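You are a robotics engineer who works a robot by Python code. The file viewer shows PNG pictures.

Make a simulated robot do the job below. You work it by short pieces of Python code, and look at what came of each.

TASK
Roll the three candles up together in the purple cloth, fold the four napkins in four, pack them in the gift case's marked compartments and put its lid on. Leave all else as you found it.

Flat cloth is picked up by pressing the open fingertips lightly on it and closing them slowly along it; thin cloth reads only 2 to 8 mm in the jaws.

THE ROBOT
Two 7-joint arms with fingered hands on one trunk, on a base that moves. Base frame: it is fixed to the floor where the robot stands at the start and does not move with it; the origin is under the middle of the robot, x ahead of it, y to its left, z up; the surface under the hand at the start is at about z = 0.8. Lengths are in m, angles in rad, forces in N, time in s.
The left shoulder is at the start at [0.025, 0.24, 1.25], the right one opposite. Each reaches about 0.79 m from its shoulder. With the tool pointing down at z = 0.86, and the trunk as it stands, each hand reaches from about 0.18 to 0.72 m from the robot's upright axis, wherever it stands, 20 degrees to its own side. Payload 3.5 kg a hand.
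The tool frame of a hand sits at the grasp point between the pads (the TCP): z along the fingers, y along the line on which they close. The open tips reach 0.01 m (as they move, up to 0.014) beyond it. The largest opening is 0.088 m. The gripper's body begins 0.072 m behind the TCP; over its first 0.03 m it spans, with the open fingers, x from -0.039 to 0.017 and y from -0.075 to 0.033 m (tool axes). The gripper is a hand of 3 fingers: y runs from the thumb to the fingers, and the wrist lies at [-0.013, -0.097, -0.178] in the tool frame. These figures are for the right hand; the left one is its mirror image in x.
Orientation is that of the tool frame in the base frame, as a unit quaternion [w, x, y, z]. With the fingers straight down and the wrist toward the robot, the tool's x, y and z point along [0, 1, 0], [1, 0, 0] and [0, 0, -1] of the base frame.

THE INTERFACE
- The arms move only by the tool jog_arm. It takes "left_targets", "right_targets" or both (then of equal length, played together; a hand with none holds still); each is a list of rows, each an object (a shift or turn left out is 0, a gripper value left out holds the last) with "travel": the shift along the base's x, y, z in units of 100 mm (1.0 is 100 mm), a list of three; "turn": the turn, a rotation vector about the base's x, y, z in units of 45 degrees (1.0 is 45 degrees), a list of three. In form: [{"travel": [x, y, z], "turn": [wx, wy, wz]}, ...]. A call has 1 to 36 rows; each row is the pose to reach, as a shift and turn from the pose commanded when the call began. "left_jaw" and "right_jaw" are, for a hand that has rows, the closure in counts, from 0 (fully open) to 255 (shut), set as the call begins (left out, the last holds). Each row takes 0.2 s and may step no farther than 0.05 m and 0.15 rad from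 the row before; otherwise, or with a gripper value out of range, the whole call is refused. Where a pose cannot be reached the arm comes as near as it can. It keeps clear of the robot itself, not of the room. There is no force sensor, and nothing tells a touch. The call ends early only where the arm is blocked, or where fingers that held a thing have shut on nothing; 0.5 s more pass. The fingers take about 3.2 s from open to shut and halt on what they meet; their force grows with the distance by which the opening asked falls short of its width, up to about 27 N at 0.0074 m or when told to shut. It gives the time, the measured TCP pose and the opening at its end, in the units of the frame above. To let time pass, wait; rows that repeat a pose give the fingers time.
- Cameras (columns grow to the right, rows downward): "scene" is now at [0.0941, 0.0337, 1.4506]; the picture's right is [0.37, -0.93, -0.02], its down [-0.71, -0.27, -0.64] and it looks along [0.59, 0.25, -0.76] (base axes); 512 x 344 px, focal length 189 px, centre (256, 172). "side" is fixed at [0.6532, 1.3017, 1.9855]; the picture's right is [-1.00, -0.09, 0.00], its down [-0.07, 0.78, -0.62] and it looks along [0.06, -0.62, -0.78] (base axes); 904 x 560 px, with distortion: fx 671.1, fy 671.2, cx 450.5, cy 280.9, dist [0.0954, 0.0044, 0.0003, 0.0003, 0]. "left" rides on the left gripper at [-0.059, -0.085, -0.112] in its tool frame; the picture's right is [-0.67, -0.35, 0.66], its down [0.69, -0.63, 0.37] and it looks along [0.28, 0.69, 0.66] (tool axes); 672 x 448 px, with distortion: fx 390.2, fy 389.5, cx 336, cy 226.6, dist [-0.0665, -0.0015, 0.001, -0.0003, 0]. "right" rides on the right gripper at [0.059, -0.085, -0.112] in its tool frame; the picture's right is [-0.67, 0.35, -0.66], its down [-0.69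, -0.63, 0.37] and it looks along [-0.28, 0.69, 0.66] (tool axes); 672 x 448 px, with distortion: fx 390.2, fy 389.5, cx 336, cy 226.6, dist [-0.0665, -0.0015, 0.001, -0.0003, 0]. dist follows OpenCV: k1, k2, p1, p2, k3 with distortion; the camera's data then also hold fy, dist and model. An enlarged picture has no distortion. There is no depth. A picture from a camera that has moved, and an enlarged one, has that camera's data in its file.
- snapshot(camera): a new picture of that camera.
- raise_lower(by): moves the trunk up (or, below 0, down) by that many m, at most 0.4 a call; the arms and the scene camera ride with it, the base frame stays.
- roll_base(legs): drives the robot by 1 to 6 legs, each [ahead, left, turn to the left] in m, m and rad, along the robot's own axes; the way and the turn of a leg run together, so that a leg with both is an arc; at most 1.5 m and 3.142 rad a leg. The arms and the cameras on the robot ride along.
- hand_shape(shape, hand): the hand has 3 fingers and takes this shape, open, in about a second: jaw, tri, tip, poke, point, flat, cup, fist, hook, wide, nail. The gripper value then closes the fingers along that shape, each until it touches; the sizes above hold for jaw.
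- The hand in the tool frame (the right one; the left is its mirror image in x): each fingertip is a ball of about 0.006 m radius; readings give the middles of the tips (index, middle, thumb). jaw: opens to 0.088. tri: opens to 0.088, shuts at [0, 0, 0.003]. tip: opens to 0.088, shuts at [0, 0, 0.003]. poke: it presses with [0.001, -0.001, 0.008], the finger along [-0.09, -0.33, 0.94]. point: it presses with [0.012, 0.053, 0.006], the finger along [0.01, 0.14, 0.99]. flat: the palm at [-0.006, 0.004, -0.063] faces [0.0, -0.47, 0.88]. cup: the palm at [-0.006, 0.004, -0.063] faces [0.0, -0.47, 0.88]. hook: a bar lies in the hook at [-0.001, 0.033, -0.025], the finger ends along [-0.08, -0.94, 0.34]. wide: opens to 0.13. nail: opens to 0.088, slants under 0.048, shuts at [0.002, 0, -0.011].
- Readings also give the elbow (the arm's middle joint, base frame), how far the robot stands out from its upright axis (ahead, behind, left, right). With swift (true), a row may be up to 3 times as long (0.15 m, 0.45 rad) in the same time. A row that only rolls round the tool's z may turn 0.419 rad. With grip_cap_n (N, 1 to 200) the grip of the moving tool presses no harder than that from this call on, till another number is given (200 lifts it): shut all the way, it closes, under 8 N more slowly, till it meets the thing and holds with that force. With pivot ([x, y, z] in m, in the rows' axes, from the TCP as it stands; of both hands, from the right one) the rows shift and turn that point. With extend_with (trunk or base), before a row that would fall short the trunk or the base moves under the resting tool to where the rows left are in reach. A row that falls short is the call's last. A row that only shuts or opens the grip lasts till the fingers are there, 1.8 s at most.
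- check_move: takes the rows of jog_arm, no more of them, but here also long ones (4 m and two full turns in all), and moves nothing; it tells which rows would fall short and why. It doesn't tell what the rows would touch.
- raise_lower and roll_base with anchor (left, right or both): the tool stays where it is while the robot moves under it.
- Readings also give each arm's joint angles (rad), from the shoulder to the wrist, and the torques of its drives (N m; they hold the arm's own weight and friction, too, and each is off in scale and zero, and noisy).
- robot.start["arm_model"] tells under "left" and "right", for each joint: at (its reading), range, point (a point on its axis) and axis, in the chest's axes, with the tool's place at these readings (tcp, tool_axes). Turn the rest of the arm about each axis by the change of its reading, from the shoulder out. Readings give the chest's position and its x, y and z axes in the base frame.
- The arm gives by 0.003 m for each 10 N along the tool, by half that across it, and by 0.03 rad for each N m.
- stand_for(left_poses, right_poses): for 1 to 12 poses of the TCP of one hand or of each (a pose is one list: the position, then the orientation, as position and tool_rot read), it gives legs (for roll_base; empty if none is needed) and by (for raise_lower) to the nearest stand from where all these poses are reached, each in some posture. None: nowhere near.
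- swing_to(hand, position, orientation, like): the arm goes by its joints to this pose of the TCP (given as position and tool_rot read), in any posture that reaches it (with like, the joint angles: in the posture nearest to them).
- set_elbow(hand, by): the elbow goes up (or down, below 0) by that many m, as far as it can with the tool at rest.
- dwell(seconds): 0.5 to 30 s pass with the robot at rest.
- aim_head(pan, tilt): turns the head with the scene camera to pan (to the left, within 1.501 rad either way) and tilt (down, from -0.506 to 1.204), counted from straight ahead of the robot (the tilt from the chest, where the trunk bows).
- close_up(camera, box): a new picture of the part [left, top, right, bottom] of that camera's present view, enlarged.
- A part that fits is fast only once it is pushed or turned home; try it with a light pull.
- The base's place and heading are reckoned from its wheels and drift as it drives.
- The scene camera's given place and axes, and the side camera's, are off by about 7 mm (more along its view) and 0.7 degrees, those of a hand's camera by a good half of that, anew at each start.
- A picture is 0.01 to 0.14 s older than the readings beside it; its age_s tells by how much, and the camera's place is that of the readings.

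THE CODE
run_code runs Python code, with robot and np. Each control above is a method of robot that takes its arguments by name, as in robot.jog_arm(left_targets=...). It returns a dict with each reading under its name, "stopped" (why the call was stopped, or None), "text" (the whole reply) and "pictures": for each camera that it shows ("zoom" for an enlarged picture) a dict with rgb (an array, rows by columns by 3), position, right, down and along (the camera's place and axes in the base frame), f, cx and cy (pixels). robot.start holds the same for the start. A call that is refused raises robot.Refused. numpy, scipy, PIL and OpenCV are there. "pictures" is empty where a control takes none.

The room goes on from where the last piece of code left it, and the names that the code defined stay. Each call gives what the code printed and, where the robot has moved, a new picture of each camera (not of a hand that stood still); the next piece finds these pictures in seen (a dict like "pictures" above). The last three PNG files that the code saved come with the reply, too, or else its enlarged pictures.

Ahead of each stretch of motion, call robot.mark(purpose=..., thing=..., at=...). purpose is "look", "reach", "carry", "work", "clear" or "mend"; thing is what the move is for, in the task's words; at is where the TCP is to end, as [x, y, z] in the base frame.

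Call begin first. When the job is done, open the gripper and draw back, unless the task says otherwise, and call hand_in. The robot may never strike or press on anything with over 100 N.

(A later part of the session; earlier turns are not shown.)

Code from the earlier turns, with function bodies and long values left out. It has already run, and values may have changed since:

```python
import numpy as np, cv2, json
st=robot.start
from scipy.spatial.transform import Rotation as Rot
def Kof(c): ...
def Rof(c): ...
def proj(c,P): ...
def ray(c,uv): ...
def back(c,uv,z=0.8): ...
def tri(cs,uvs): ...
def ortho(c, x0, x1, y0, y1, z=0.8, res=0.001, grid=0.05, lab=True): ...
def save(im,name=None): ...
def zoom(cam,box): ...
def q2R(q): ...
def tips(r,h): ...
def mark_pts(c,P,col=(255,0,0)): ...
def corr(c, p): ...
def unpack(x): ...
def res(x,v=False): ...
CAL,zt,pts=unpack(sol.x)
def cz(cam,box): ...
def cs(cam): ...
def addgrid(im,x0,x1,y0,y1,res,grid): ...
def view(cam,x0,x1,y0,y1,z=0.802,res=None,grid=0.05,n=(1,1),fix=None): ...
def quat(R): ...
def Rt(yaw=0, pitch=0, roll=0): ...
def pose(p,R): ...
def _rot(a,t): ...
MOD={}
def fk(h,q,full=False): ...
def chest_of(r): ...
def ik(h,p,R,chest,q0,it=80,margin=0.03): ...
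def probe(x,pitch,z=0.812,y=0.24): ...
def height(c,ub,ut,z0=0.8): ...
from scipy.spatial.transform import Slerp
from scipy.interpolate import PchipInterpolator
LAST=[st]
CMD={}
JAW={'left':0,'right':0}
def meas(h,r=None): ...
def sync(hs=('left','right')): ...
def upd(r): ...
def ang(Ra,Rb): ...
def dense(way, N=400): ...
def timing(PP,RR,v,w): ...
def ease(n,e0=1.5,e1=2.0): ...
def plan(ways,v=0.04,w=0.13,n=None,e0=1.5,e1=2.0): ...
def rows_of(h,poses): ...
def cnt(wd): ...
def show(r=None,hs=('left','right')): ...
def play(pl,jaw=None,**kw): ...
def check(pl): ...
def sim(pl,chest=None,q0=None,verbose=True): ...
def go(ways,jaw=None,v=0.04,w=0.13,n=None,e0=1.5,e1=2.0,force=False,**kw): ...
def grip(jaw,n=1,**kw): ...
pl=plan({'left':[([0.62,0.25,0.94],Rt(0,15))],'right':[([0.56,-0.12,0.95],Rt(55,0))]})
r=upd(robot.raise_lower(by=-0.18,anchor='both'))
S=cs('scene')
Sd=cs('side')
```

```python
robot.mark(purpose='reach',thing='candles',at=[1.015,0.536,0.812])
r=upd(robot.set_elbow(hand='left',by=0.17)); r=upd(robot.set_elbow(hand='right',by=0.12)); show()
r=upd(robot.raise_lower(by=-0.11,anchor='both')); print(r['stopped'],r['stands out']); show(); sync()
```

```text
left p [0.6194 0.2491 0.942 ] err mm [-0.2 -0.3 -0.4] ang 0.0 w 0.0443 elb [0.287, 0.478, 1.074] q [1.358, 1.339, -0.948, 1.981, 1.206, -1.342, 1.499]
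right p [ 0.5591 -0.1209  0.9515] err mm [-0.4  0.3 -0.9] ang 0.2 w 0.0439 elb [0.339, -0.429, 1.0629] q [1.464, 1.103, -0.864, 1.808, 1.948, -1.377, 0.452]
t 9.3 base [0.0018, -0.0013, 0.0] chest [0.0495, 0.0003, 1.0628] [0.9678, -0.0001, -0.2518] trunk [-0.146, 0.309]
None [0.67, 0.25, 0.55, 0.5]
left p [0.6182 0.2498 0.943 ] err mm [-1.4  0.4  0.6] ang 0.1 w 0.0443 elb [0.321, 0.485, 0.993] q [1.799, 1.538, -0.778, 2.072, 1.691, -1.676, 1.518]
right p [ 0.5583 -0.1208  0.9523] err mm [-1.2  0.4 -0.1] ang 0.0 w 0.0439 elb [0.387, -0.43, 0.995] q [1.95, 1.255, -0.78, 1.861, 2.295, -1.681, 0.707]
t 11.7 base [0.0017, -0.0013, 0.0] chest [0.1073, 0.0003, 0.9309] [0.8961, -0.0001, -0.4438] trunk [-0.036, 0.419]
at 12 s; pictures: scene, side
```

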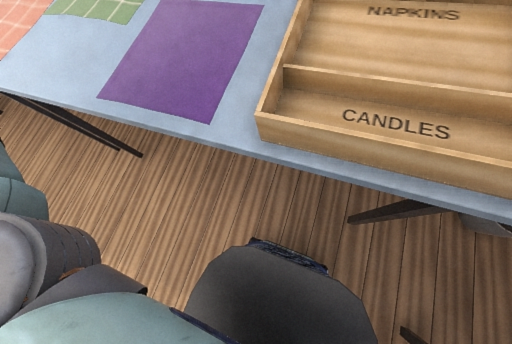

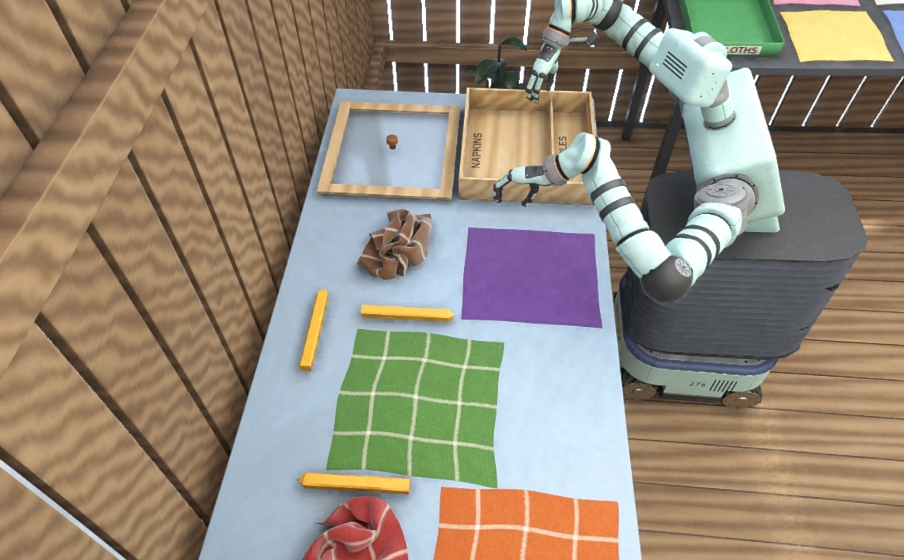

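```python
S=cs('scene'); Sd=cs('side')
for z in (0.6,0.65,0.7,0.75):
    print(z,back(S,[(232,247),(258,246),(326,275)],z)[:,:2].ravel(), back(Sd,[(652,178),(641,208),(868,243)],z)[:,:2].ravel())
CH={}; CH[-0.29]=(np.array([0.1056,0.0016,0.9309]),chest_of(LAST[0])[1])
def Ry(d): return Rot.from_euler('y',d,degrees=True).as_matrix()
def Rz(d): return Rot.from_euler('z',d,degrees=True).as_matrix()
def Rx(d): return Rot.from_euler('x',d,degrees=True).as_matrix()
CH[-0.18]=(np.array([0.048,0.0016,1.0625]),Ry(14.6)); CH[0]=(np.array([-0.015,0.0016,1.2506]),Ry(2.75))
def chest_at(bx,by,yaw,tr):
    ks=sorted(CH); p=np.array([np.interp(tr,ks,[CH[k][0][i] for k in ks]) for i in range(3)])
    a=np.interp(tr,ks,[np.degrees(np.arctan2(-CH[k][1][2,0],CH[k][1][0,0])) for k in ks])
    return np.array([bx,by,0])+Rz(yaw)@p, Rz(yaw)@Ry(a)
def wdist(h,p,R,ch):
    w=np.array(p)+R@np.array([-0.0127 if h=='right' else 0.0127,-0.0969,-0.1778]); s=ch[0]+ch[1]@MOD[h]['pt'][1]
    return round(float(np.linalg.norm(w-s)),3)
RB=Rt(1.2,15)
def RA(t): return Rz(1.2)@Ry(-t)@Rt(90)
for bx,by,yaw in [(0.135,0.40,-8),(0.135,0.42,-10),(0.14,0.40,-7),(0.135,0.44,-12),(0.13,0.46,-14)]:
    ch=chest_at(bx,by,yaw,-0.29); ch2=chest_at(bx,by,yaw,-0.2)
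    print(bx,by,yaw,'B',wdist('left',[1.0155,0.536,0.815],RB,ch),'A',[wdist('right',[0.829,0.4795,0.815],RA(t),ch) for t in (15,25,35)],'C',[wdist('left',[0.869,0.858,0.815],RA(t),ch2) for t in (10,20,30)])
f1=cz('side',[600,110,904,420])
```

```text
0.6 [ 0.2162  0.1395  0.2404  0.0814  0.2378 -0.076 ] [ 0.1964 -0.2264  0.2385 -0.0983 -0.3367 -0.0099]
0.65 [ 0.2238  0.1275  0.2454  0.0756  0.2431 -0.0651] [ 0.213  -0.1707  0.2536 -0.0473 -0.3009  0.0379]
0.7 [ 0.2314  0.1155  0.2505  0.0698  0.2484 -0.0542] [ 0.2296 -0.1151  0.2687  0.0037 -0.265   0.0857]
0.75 [ 0.239   0.1035  0.2555  0.0639  0.2537 -0.0433] [ 0.2462 -0.0594  0.2838  0.0548 -0.2292  0.1335]
0.135 0.4 -8 B 0.574 A [0.603, 0.575, 0.548] C [0.582, 0.554, 0.529]
0.135 0.42 -10 B 0.569 A [0.605, 0.577, 0.55] C [0.571, 0.543, 0.518]
0.14 0.4 -7 B 0.573 A [0.594, 0.566, 0.539] C [0.58, 0.552, 0.528]
0.135 0.44 -12 B 0.564 A [0.608, 0.579, 0.552] C [0.56, 0.532, 0.507]
0.13 0.46 -14 B 0.564 A [0.616, 0.587, 0.559] C [0.555, 0.527, 0.502]
at 12 s; pictures: 111_zoom.png
```

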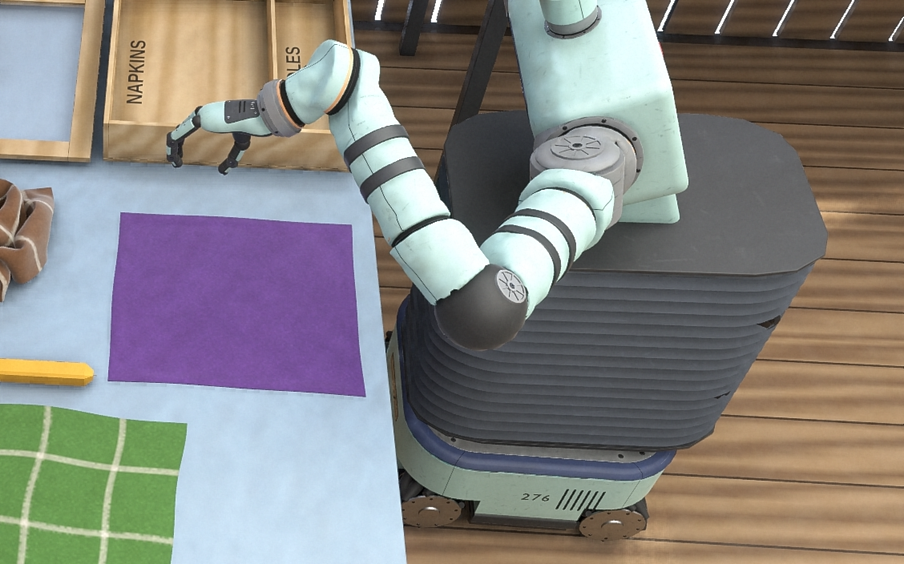

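```python
def leg_to(x,y,yawdeg):
    bx,by,th=LAST[0]['robot x, y, heading']; d=Rz(-np.degrees(th))[:2,:2]@np.array([x-bx,y-by]); t=np.radians(yawdeg)-th
    V=np.eye(2) if abs(t)<1e-5 else np.array([[np.sin(t)/t,-(1-np.cos(t))/t],[(1-np.cos(t))/t,np.sin(t)/t]])
    a=np.linalg.solve(V,d); return [float(a[0]),float(a[1]),float(t)]
robot.mark(purpose='reach',thing='candles',at=[1.015,0.536,0.812])
r=upd(robot.roll_base(legs=[leg_to(0.14,0.41,-8)])); print(r['stopped']); sync()
r=upd(robot.aim_head(pan=0.2,tilt=0.25)); show()
```

```text
None
left p [0.7785 0.5855 0.9416] err mm [ 0.6  1.2 -0.9] ang 0.0 w 0.0443 elb [0.512, 0.855, 0.993] q [1.799, 1.534, -0.78, 2.072, 1.689, -1.677, 1.522]
right p [0.6742 0.2257 0.951 ] err mm [ 0.5  1.2 -0.2] ang 0.1 w 0.0439 elb [0.466, -0.06, 0.994] q [1.948, 1.255, -0.78, 1.861, 2.295, -1.681, 0.707]
t 15.8 base [0.1347, 0.4122, -0.123] chest [0.241, 0.4005, 0.9308] [0.8892, -0.1085, -0.4444] trunk [-0.037, 0.417]
at 16 s; pictures: scene, right, left, side
```

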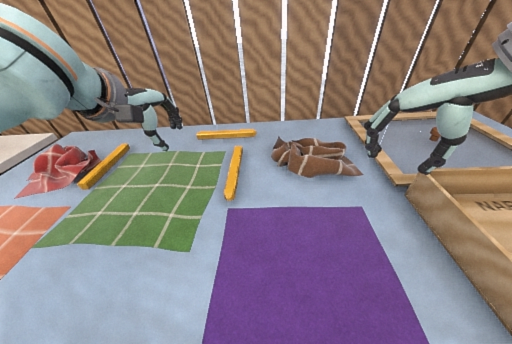

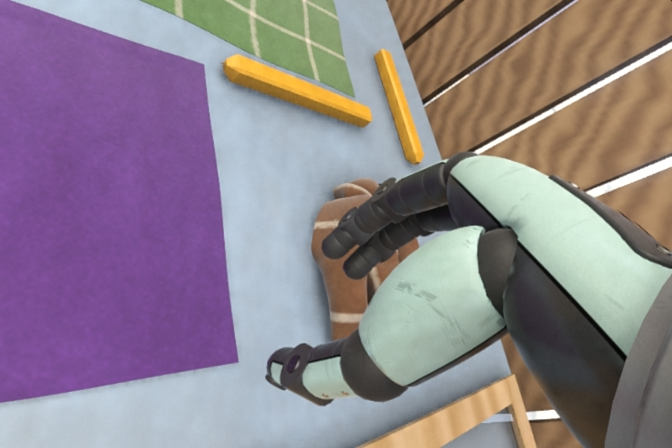

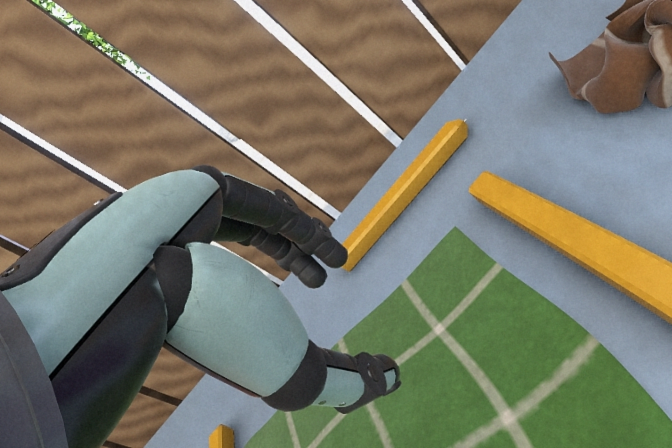

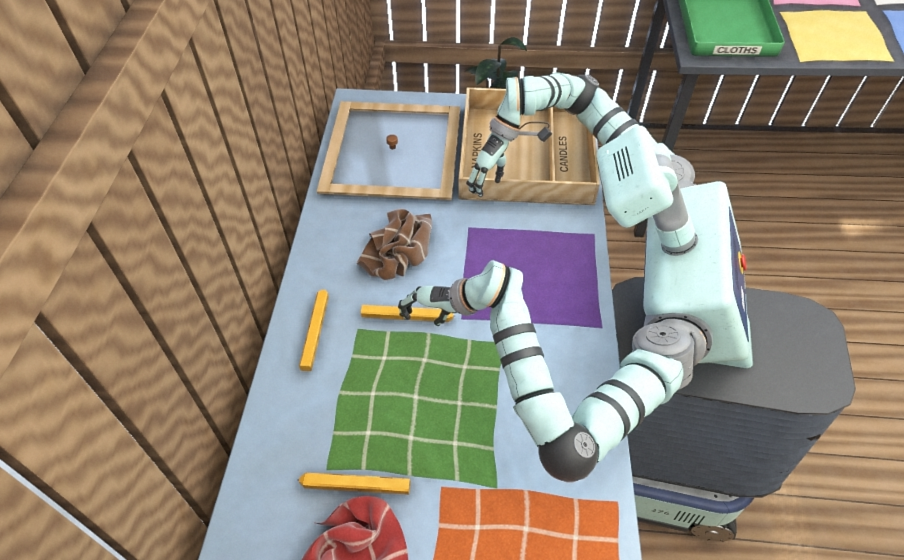

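```python
L=cs('left'); Rr=cs('right'); S=cs('scene')
print('gFR',pts['gFR'],back(L,(455,226),0.802),back(Rr,(355,96),0.802))
print('g0',pts['g0'],back(L,(439,328),0.802)); print('g3',pts['g3'],back(L,(509,415),0.802))
print('pFL',pts['pFL'],back(Rr,(204,65),0.802),back(S,(228,208),0.802)); print('pFR',pts['pFR'],back(Rr,(238,362),0.802),back(S,(361,206),0.802))
print('wickB',back(L,(465,121),0.8115), '(1.0171,0.4327)')
save(view('scene',0.55,1.1,0.15,0.95,n=(2,2)))
save(view('left',0.75,1.1,0.3,0.7,z=0.8225,n=(1,1),res=0.0006))
save(view('right',0.65,1.0,0.15,0.6,z=0.8225,n=(1,1),res=0.0006))
```

```text
gFR [0.9277 0.5214 0.8021] [[0.933  0.5293 0.802 ]] [[0.9298 0.5322 0.802 ]]
g0 [0.8609 0.5891 0.8021] [[0.8661 0.5951 0.802 ]]
g3 [0.7783 0.587  0.8021] [[0.7835 0.5919 0.802 ]]
pFL [0.7106 0.478  0.8021] [[0.7144 0.4861 0.802 ]] [[0.7152 0.4852 0.802 ]]
pFR [0.7152 0.208  0.8021] [[0.7183 0.2187 0.802 ]] [[0.7196 0.2156 0.802 ]]
wickB [[1.0218 0.4405 0.8115]] (1.0171,0.4327)
at 16 s; pictures: im008.png, im009.png, im010.png
```

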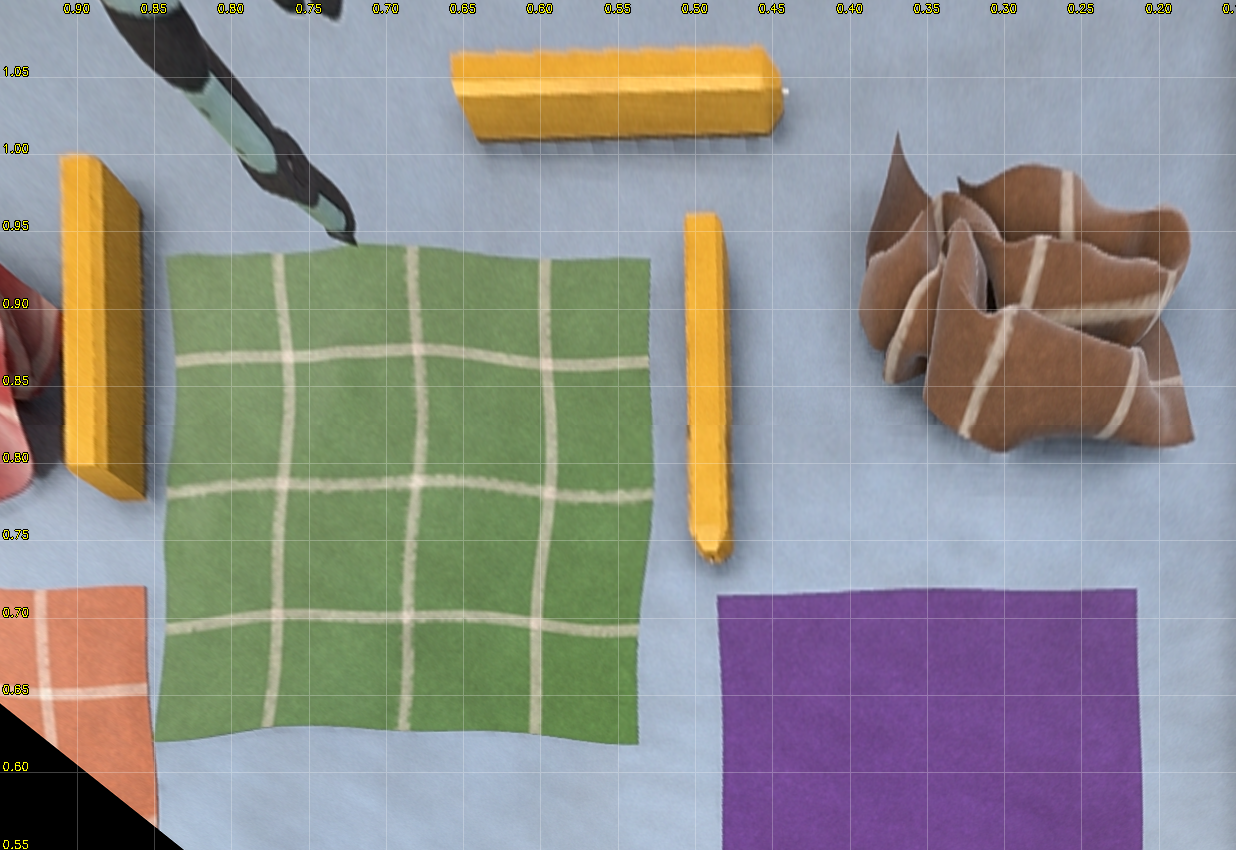

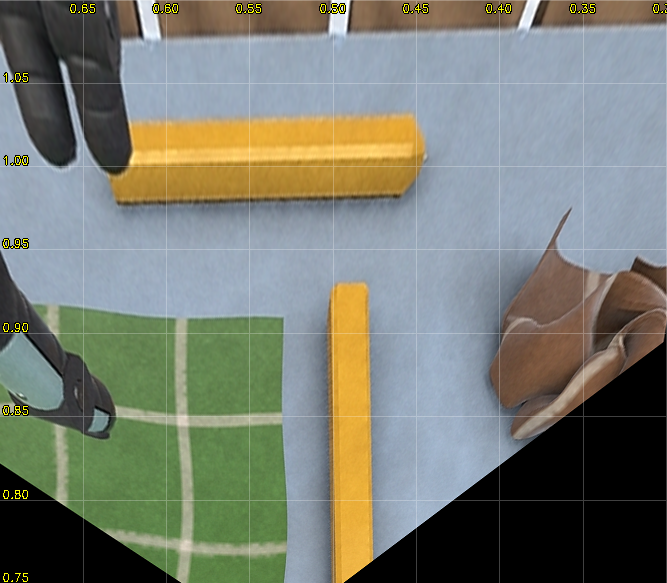

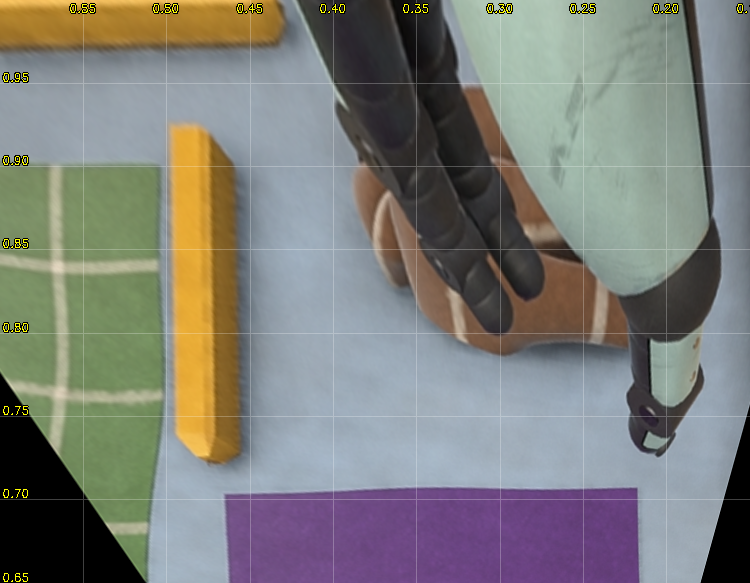

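```python
pA=np.array([0.8335,0.487,0.8135]); pB=np.array([1.019,0.5435,0.817]); pC=np.array([0.8735,0.8655,0.8135])
up=np.array([0,0,1.])
for pit,t in ((15,22),(17,26),(20,30)):
    pl=plan({'left':[(pB+[-0.03,0,0.06],Rt(1.2,pit)),(pB+[0,0,0.025],Rt(1.2,pit)),(pB,Rt(1.2,pit))],'right':[(pA+[-0.03,-0.03,0.08],RA(t)),(pA+[0,0,0.03],RA(t)),(pA,RA(t))]})
    print(pit,t,check(pl)); sim(pl)
```

```text
15 22 every row is in reach
left fingertips at the last pose, as now bent (base frame): [[1.048, 0.54, 0.82], [1.047, 0.554, 0.821], [0.992, 0.544, 0.806]]
right fingertips at the last pose, as now bent (base frame): [[0.83, 0.516, 0.809], [0.843, 0.516, 0.814], [0.836, 0.459, 0.811]]
left rows 12 worst 0.0002 q [ 1.82  0.81 -0.94  0.9   1.12 -1.19  1.04] elbow end [0.627 0.684 0.918] lowest [0.627 0.684 0.918]
right rows 12 worst 0.0001 q [ 1.95  0.23 -0.8   0.86  1.75 -1.38 -0.52] elbow end [0.574 0.204 0.91 ] lowest [0.574 0.204 0.91 ]
17 26 every row is in reach
left fingertips at the last pose, as now bent (base frame): [[1.047, 0.54, 0.821], [1.047, 0.554, 0.822], [0.993, 0.544, 0.805]]
right fingertips at the last pose, as now bent (base frame): [[0.83, 0.516, 0.809], [0.843, 0.516, 0.815], [0.836, 0.459, 0.811]]
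left rows 12 worst 0.0001 q [ 1.8   0.83 -0.94  0.95  1.08 -1.17  1.07] elbow end [0.625 0.69  0.915] lowest [0.625 0.69  0.915]
right rows 12 worst 0.0002 q [ 1.92  0.26 -0.81  0.97  1.67 -1.33 -0.5 ] elbow end [0.574 0.192 0.901] lowest [0.574 0.192 0.901]
20 30 every row is in reach
left fingertips at the last pose, as now bent (base frame): [[1.047, 0.54, 0.822], [1.046, 0.554, 0.823], [0.993, 0.544, 0.804]]
right fingertips at the last pose, as now bent (base frame): [[0.831, 0.516, 0.809], [0.843, 0.516, 0.816], [0.836, 0.459, 0.811]]
left rows 12 worst 0.0001 q [ 1.77  0.85 -0.95  1.02  1.01 -1.14  1.13] elbow end [0.623 0.699 0.909] lowest [0.623 0.699 0.909]
right rows 12 worst 0.0001 q [ 1.88  0.28 -0.82  1.06  1.58 -1.29 -0.48] elbow end [0.574 0.183 0.893] lowest [0.574 0.183 0.893]
at 16 s; pictures: scene, side
```

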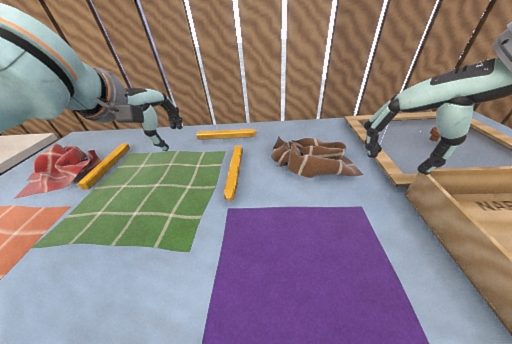

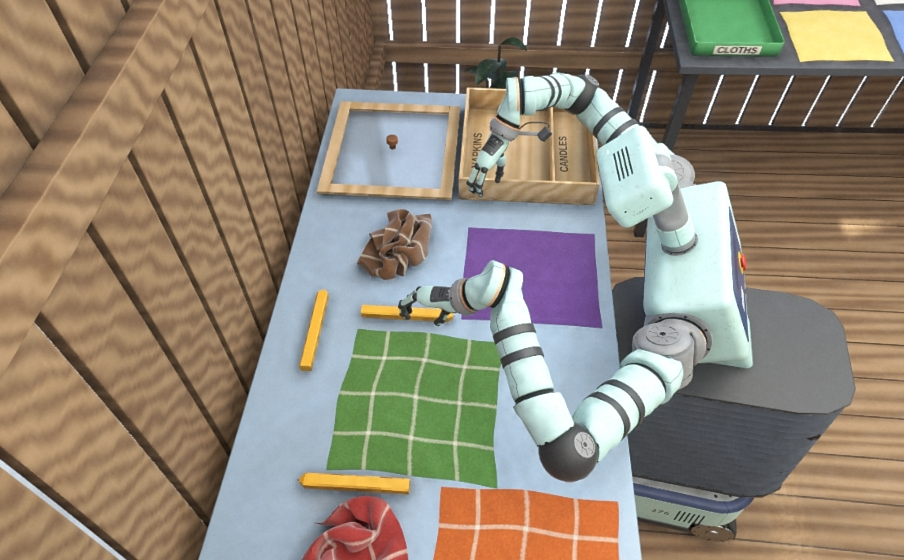

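```python
def segs(h,q,chest):
    p,R,P,A=fk(h,q,True); return chest[0]+P@chest[1].T
def clear_case(h,q,chest,off=(0.0045,0.0075)):
    P=segs(h,q,chest); pts_=np.r_[np.linspace(P[1],P[3],12),np.linspace(P[3],P[5],12)]
    lo=np.array([0.41+off[0],-0.255+off[1],0.8]); hi=np.array([0.753+off[0],0.111+off[1],0.868])
    d=np.linalg.norm(np.maximum(0,np.maximum(lo-pts_,pts_-hi)),axis=1).min()
    lo=np.array([0.375+off[0],-0.3,0.76]); hi=np.array([1.2,1.2,0.80])
    d2=np.linalg.norm(np.maximum(0,np.maximum(lo-pts_,pts_-hi)),axis=1).min()
    return round(float(d),3),round(float(d2),3)
OFF=[0.0045,0.0075]
def sim(pl,chest=None,q0=None,verbose=True):
    chest=chest or chest_of(LAST[0]); out={}
    for h in pl:
        q=np.array(q0[h] if q0 else LAST[0][h+'_joint angles']); worst=0; ez=[]; cc=[]; Q=[q]
        for p,R in pl[h]:
            q,e=ik(h,p,R,chest,q); worst=max(worst,e); ez.append(segs(h,q,chest)[3]); cc.append(clear_case(h,q,chest,OFF)); Q.append(q)
        ez=np.array(ez); out[h]=q; Q=np.array(Q); mg=np.minimum(Q-MOD[h]['lo'],MOD[h]['hi']-Q).min(0)
        if verbose: print(h,'rows',len(pl[h]),'worst',round(worst,4),'q',q.round(2),'elbow',ez[-1].round(3),'arm to case/table',np.min(cc,0),'limit',mg.argmin()+1,mg.min().round(2))
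    return out
for pit,t in ((5,5),(8,10),(10,14)):
    pl=plan({'left':[(pB+[-0.03,0,0.06],Rt(1.2,pit)),(pB+[0,0,0.025],Rt(1.2,pit)),(pB,Rt(1.2,pit))],'right':[(pA+[-0.03,-0.04,0.10],RA(t)),(pA+[0,0,0.03],RA(t)),(pA,RA(t))]})
    print(pit,t,check(pl)[:200]); sim(pl)
```

```text
5 5 right hand would fall short: row 9, 10, 11, 12 (row 9: the arm is stretched; short by 0.036 m and 0.0 rad; no clear posture reaches the last pose from here; it does with the base 0.1 m ahead and 0.0 t
left rows 12 worst 0.0002 q [ 1.95  0.67 -0.94  0.52  1.33 -1.26  0.79] elbow [0.633 0.631 0.943] arm to case/table [0.473 0.133] limit 4 0.43
right rows 12 worst 0.0189 q [ 2.13  0.08 -0.81  0.32  2.11 -1.59 -0.63] elbow [0.56  0.261 0.953] arm to case/table [0.085 0.14 ] limit 4 0.2
8 10 right hand would fall short: row 9, 10, 11, 12 (row 9: the arm would meet the robot's body; short by 0.003 m and 0.0 rad; no clear posture reaches the last pose from here; it does with the base 0.1 m 
left rows 12 worst 0.0002 q [ 1.9   0.73 -0.94  0.67  1.27 -1.25  0.89] elbow [0.632 0.652 0.934] arm to case/table [0.471 0.13 ] limit 4 0.44
right rows 12 worst 0.0044 q [ 2.18  0.03 -0.83  0.19  2.1  -1.52 -0.76] elbow [0.552 0.279 0.963] arm to case/table [0.084 0.145] limit 4 0.16
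10 14 every row is in reach
left fingertips at the last pose, as now bent (base frame): [[1.048, 0.54, 0.817], [1.047, 0.554, 0.818], [0.991, 0.544, 0.808]]
right fingertips at the last pose, as now bent (b
left rows 12 worst 0.0001 q [ 1.88  0.76 -0.94  0.75  1.23 -1.24  0.93] elbow [0.631 0.663 0.929] arm to case/table [0.468 0.129] limit 4 0.44
right rows 12 worst 0.0002 q [ 2.05  0.14 -0.79  0.56  1.93 -1.48 -0.6 ] elbow [0.568 0.237 0.935] arm to case/table [0.083 0.133] limit 4 0.45
at 16 s; pictures: scene, side
```

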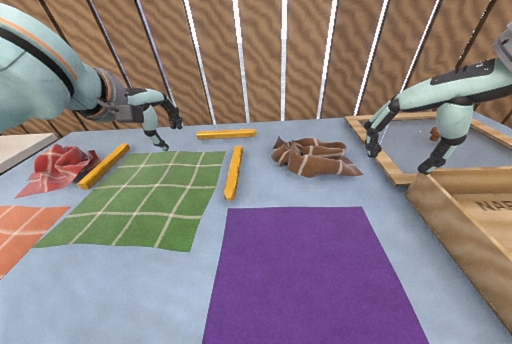

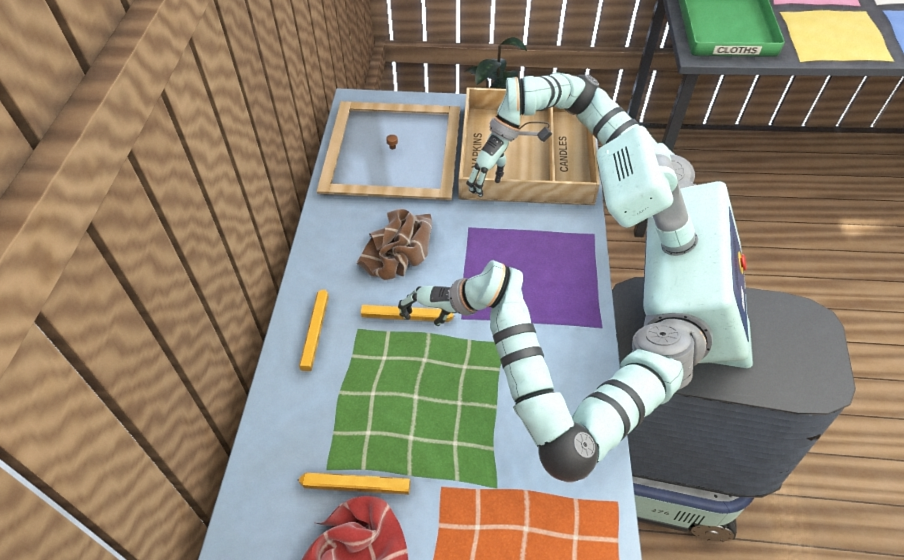

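```python
RBg=Rt(1.2,8); RAg=RA(17); pB=np.array([1.0195,0.5435,0.815])
robot.mark(purpose='reach',thing='candles',at=list(pB))
go({'left':[(pB+[-0.04,0,0.07],RBg),(pB+[0,0,0.03],RBg)],'right':[(pA+[-0.035,-0.05,0.10],RAg),(pA+[0,0,0.03],RAg)]}); show()
def overlay(cam,lines,box=None,c=None):
    c=c or (cz(cam,box) if box else cs(cam)); im=np.ascontiguousarray(c['rgb']).copy()
    for ln in lines:
        ln=np.array(ln,float)
        if ln.ndim==1:
            u,v=proj(c,ln)[0]; cv2.drawMarker(im,(int(round(u)),int(round(v))),(255,0,0),cv2.MARKER_CROSS,10,1); continue
        P=np.concatenate([np.linspace(ln[i],ln[i+1],12) for i in range(len(ln)-1)]); uv=proj(c,P)
        cv2.polylines(im,[np.round(uv*16).astype(np.int32)],False,(255,0,0),1,cv2.LINE_AA,4)
    return im
def candle_lines(c,yawdeg,z0=0.8):
    d=Rz(yawdeg)@[1,0,0]; n=Rz(yawdeg)@[0,1,0]; c=np.array([c[0],c[1],z0]); out=[]
    for a,z in ((-.0085,.0228),(.0085,.0228),(-.0114,.003),(.0114,.003)): out.append([c+n*a+up*z-d*0.096,c+n*a+up*z+d*0.096])
    return out
save(overlay('left',candle_lines(pB,91.2))); save(overlay('right',candle_lines(pA,1.2)))
```

```text
left p [1.02   0.5446 0.8446] err mm [ 0.5  1.1 -0.4] ang 0.3 w 0.0443 elb [0.628, 0.65, 0.95] q [1.953, 0.724, -0.909, 0.653, 1.285, -1.311, 0.876]
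right p [0.8342 0.4883 0.8438] err mm [0.7 1.3 0.3] ang 0.1 w 0.0439 elb [0.567, 0.227, 0.946] q [2.072, 0.188, -0.773, 0.672, 1.897, -1.497, -0.529]
t 19.2 base [0.1347, 0.4122, -0.123] chest [0.2423, 0.401, 0.9306] [0.8886, -0.1087, -0.4455] trunk [-0.037, 0.417]
at 19 s; pictures: scene, right, left, side, im011.png, im012.png
```

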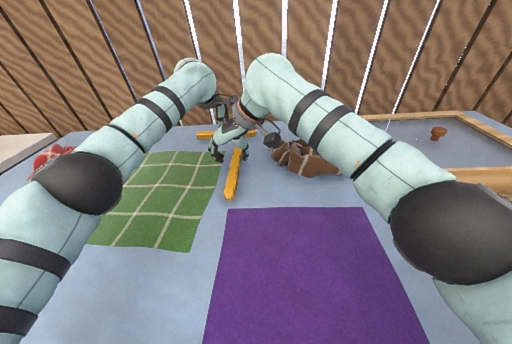

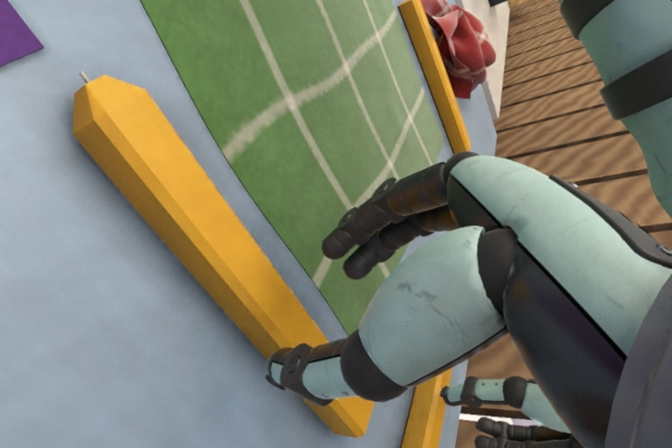

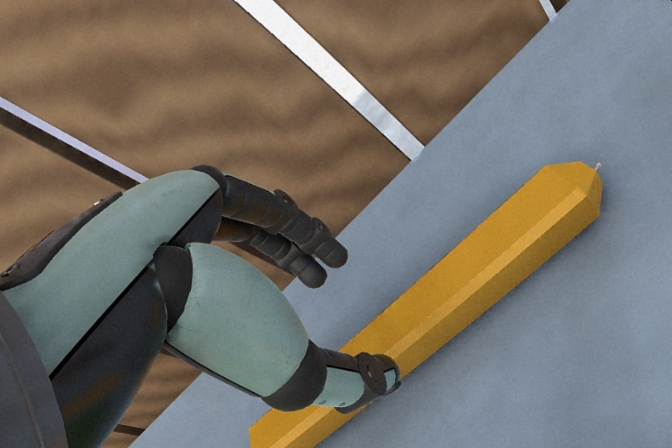

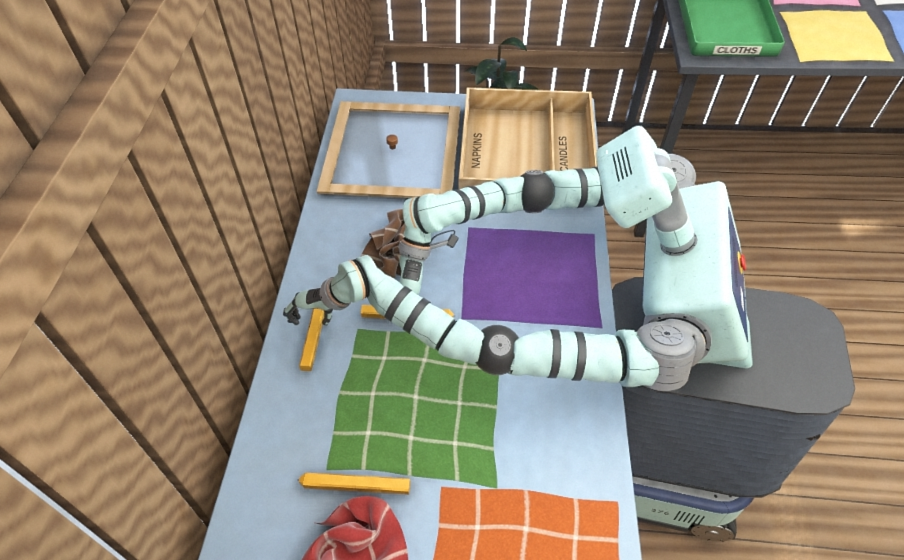

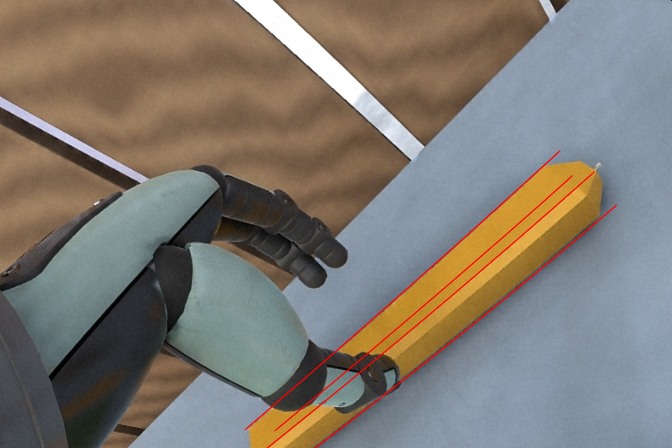

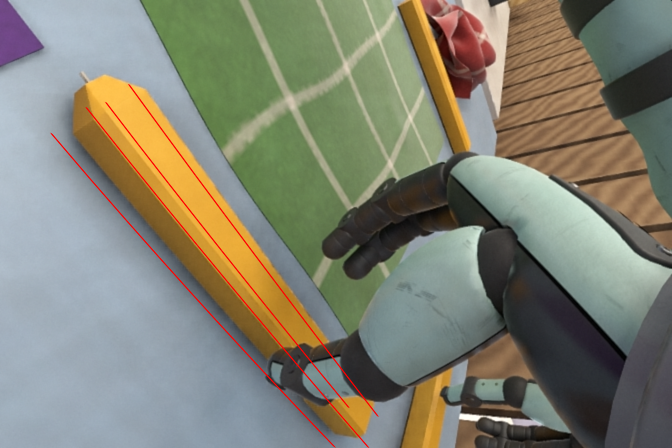

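```python
pA=pA+[0,0.001,0]; pB=pB+[-0.0005,0,0]
robot.mark(purpose='reach',thing='candles',at=list(pB))
go({'left':[(pB,RBg)],'right':[(pA,RAg)]},v=0.02)
grip({'left':0,'right':0},grip_cap_n=12); show()
```

```text
left p [1.0189 0.5445 0.8145] err mm [-0.1  1.  -0.5] ang 0.2 w 0.0169 elb [0.628, 0.659, 0.932] q [1.89, 0.737, -0.915, 0.712, 1.253, -1.272, 0.909]
right p [0.834  0.4891 0.8137] err mm [0.5 1.1 0.2] ang 0.1 w 0.0194 elb [0.568, 0.221, 0.926] q [2.007, 0.188, -0.785, 0.719, 1.854, -1.449, -0.541]
t 22.1 base [0.1347, 0.4122, -0.123] chest [0.2423, 0.401, 0.9306] [0.8886, -0.1087, -0.4455] trunk [-0.037, 0.417]
at 22 s; pictures: scene, right, left, side
```

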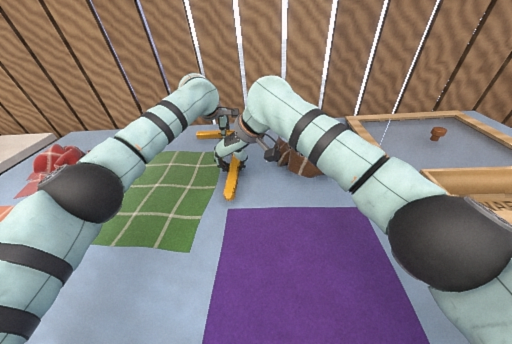

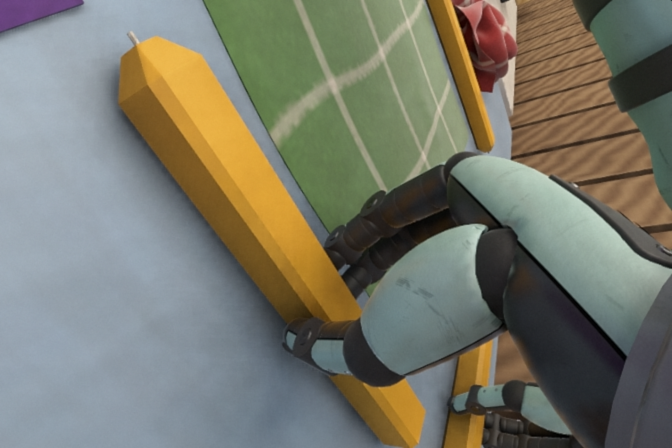

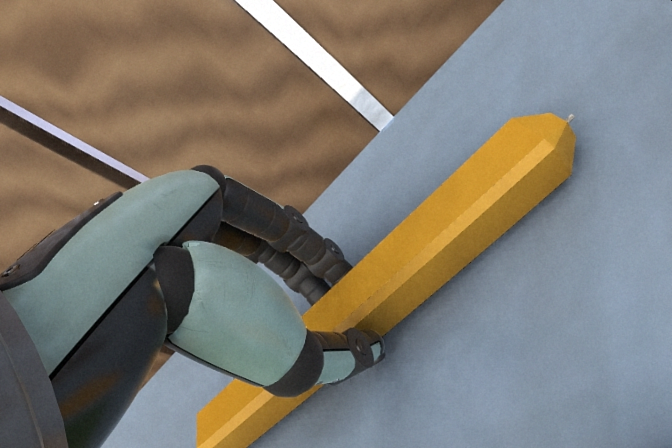

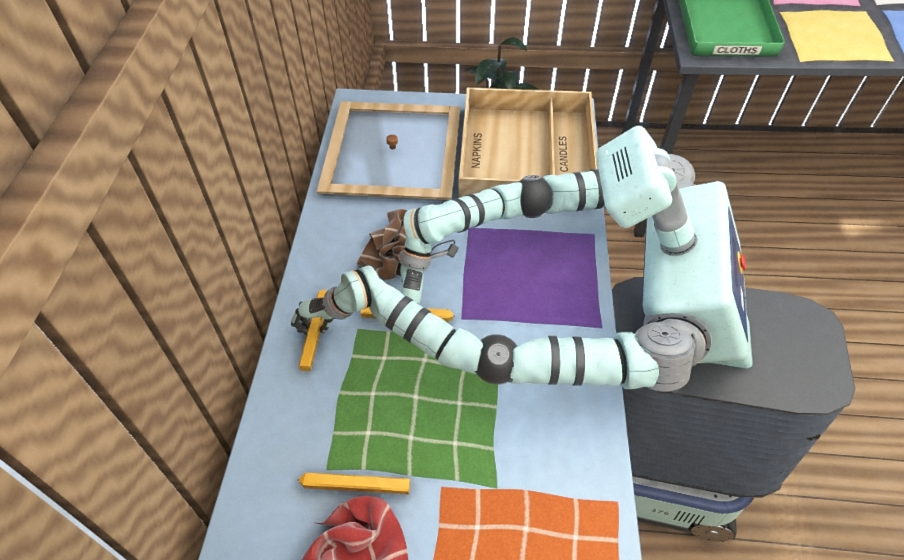

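```python
RAp=Rz(-90.6)@RAg
robot.mark(purpose='carry',thing='candles',at=[0.5625,0.349,0.817])
ways={'left':[(pB+[-0.003,0,0.035],RBg),([0.93,0.58,0.885],RBg),([0.79,0.62,0.89],Rt(1,12))],'right':[(pA+[-0.002,0,0.04],RAg),([0.79,0.44,0.895],Rz(-25)@RAg),([0.70,0.33,0.895],RAp)]}
pl=plan(ways); sim(pl)
go(ways); show()
r=upd(robot.raise_lower(by=0.13,anchor='both')); print(r['stopped']); show(); sync()
r=upd(robot.aim_head(pan=0.05,tilt=0.72))
```

```text
left rows 15 worst 0.0001 q [ 1.62  1.56 -0.76  2.08  1.6  -1.67  1.6 ] elbow [0.508 0.865 0.973] arm to case/table [0.472 0.13 ] limit 4 0.44
right rows 15 worst 0.0002 q [ 2.41  0.77 -1.41  1.81  2.03 -2.08  2.  ] elbow [0.538 0.089 1.067] arm to case/table [0.084 0.131] limit 1 0.56
left p [0.7903 0.6209 0.8898] err mm [ 0.3  0.9 -0.2] ang 0.4 w 0.0169 elb [0.503, 0.865, 0.977] q [1.651, 1.56, -0.78, 2.073, 1.606, -1.674, 1.613]
right p [0.7    0.3316 0.8956] err mm [0.  1.6 0.6] ang 0.3 w 0.0176 elb [0.53, 0.091, 1.076] q [2.431, 0.77, -1.431, 1.81, 2.032, -2.053, 1.986]
t 26.1 base [0.1347, 0.4122, -0.123] chest [0.2412, 0.4014, 0.9313] [0.8894, -0.1089, -0.4439] trunk [-0.037, 0.417]
None
left p [0.7901 0.6208 0.8886] err mm [ 0.1  0.8 -1.4] ang 0.4 w 0.0173 elb [0.471, 0.85, 1.07] q [1.243, 1.271, -1.044, 1.852, 1.066, -1.29, 1.59]
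right p [0.7002 0.3316 0.8944] err mm [ 0.2  1.6 -0.6] ang 0.3 w 0.0176 elb [0.497, 0.109, 1.1349] q [1.869, 0.574, -1.538, 1.635, 1.532, -1.742, 1.857]
t 28.7 base [0.1348, 0.4122, -0.123] chest [0.1737, 0.4097, 1.0861] [0.9682, -0.1182, -0.2203] trunk [-0.167, 0.287]
at 30 s; pictures: scene, right, left, side
```

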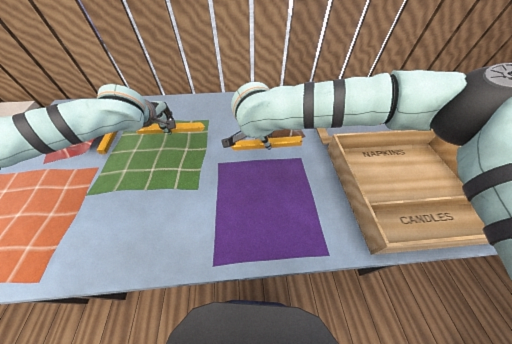

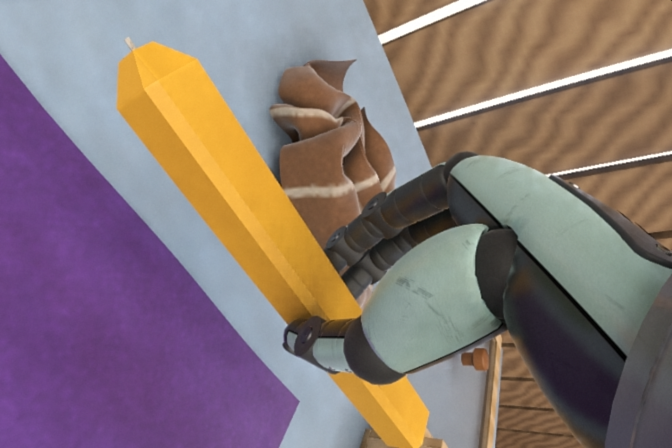

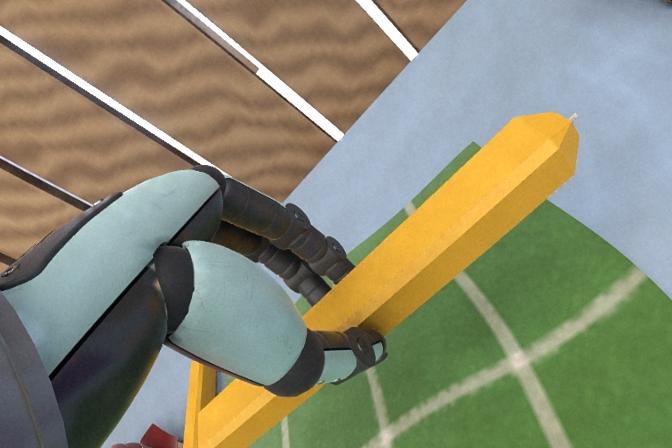

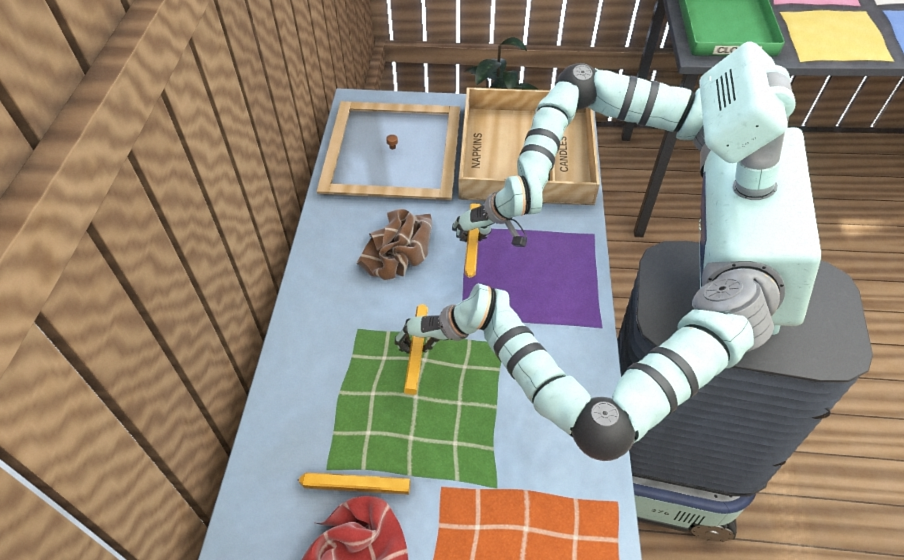

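```python
CH[-0.16]=(Rz(7.05)@(np.array([0.1737,0.4097,1.0861])-[0.1348,0.4122,0]),Ry(12.73))
def prism(c,R,L0=-0.0965,L1=0.0915,a=0.0114,b=0.0085):
    # axis = R[:,0] toward the wick
    sec=[(a,b),(b,a),(-b,a),(-a,b),(-a,-b),(-b,-a),(b,-a),(a,-b)]
    out=[[c+R@[L0,u,v],c+R@[L1,u,v]] for u,v in sec]
    for Lx in (L0,L1): out.append([c+R@[Lx,u,v] for u,v in sec+sec[:1]])
    return out
# in-hand poses as at the grip
pa,Ra=np.array([0.834,0.4891,0.8137]),RAg; pb,Rb=np.array([1.0189,0.5445,0.8145]),RBg
HA=(Ra.T@(np.array([0.8335,0.489,0.8114])-pa),Ra.T@Rz(181.2)); HB=(Rb.T@(np.array([1.0195,0.5435,0.8114])-pb),Rb.T@Rz(-88.8))
def inhand(h,Hh):
    p,R=meas(h); return p+R@Hh[0],R@Hh[1]
save(overlay('right',prism(*inhand('right',HA)))); save(overlay('left',prism(*inhand('left',HB))))
def drift(c): 
    d=dict(c); d['position']=np.array(c['position'])+[OFF[0],OFF[1],0]; return d
save(overlay('side',prism(*inhand('right',HA))+prism(*inhand('left',HB)),c=drift(cz('side',[380,190,560,405]))))
```

```text
at 30 s; pictures: im013.png, im014.png, im015.png
```

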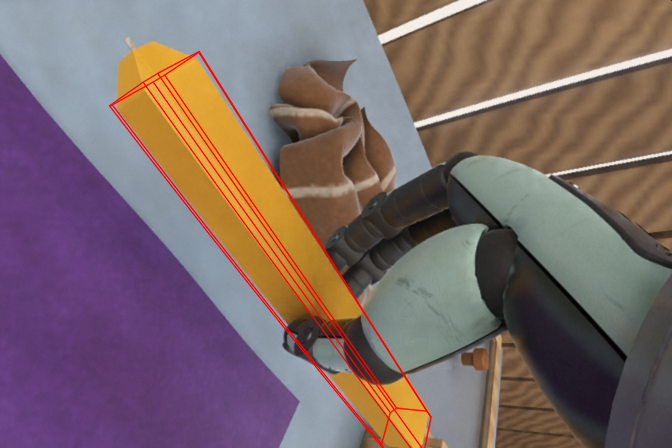

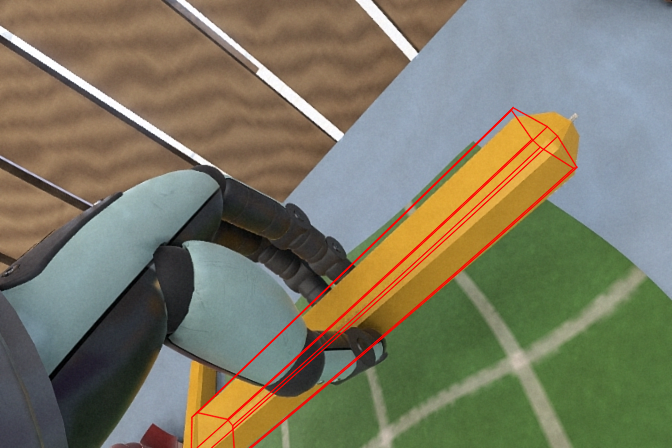

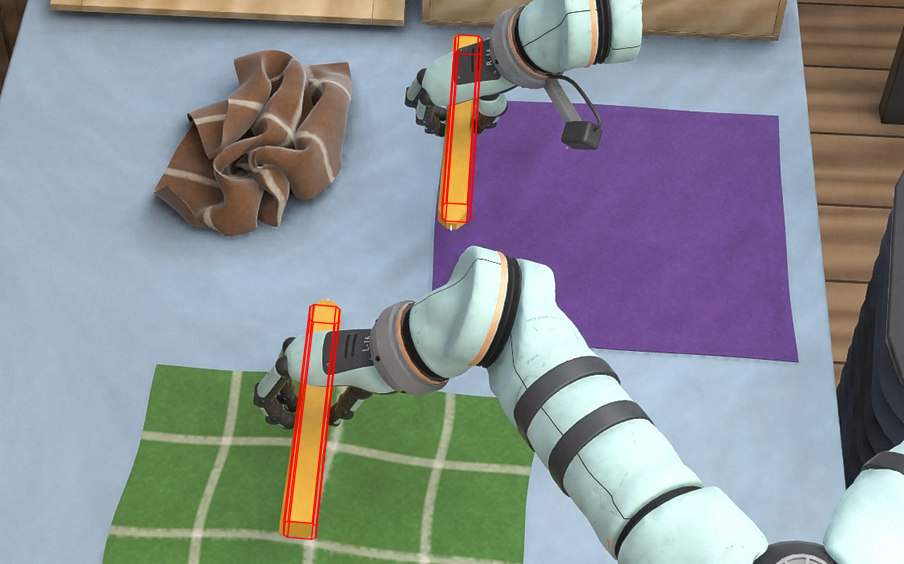

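```python
def tcp_for(Hh,c,Rc):
    R=Rc@Hh[1].T; return np.array(c)-R@Hh[0],R
pa2,Ra2=tcp_for(HA,[0.5625,0.346,0.8142],Rz(90.9)); print(pa2)
robot.mark(purpose='carry',thing='first candle',at=list(pa2))
ways={'right':[(pa2+[0.03,0,0.055],Ra2),(pa2+[0,0,0.018],Ra2),(pa2,Ra2)]}
sim(plan(ways)); go(ways,e1=3)
robot.mark(purpose='clear',thing='first candle',at=[0.55,0.17,0.93])
grip({'right':0.038}); show()
```

```text
[0.5626 0.3455 0.8165]
right rows 7 worst 0.0001 q [ 1.85  0.49 -1.74  2.06  1.52 -1.93  2.47] elbow [0.506 0.129 1.117] arm to case/table [0.228 0.19 ] limit 4 0.44
left p [0.7903 0.6209 0.8896] err mm [0.2 0.1 1. ] ang 0.1 w 0.0173 elb [0.471, 0.85, 1.071] q [1.244, 1.271, -1.044, 1.852, 1.068, -1.292, 1.59]
right p [0.563  0.345  0.8178] err mm [ 0.4 -0.5  1.3] ang 0.3 w 0.0356 elb [0.502, 0.128, 1.123] q [1.869, 0.499, -1.751, 2.072, 1.518, -1.916, 2.484]
t 33.1 base [0.1347, 0.4122, -0.123] chest [0.1737, 0.4098, 1.086] [0.9682, -0.1183, -0.2204] trunk [-0.167, 0.287]
at 33 s; pictures: scene, right, side
```

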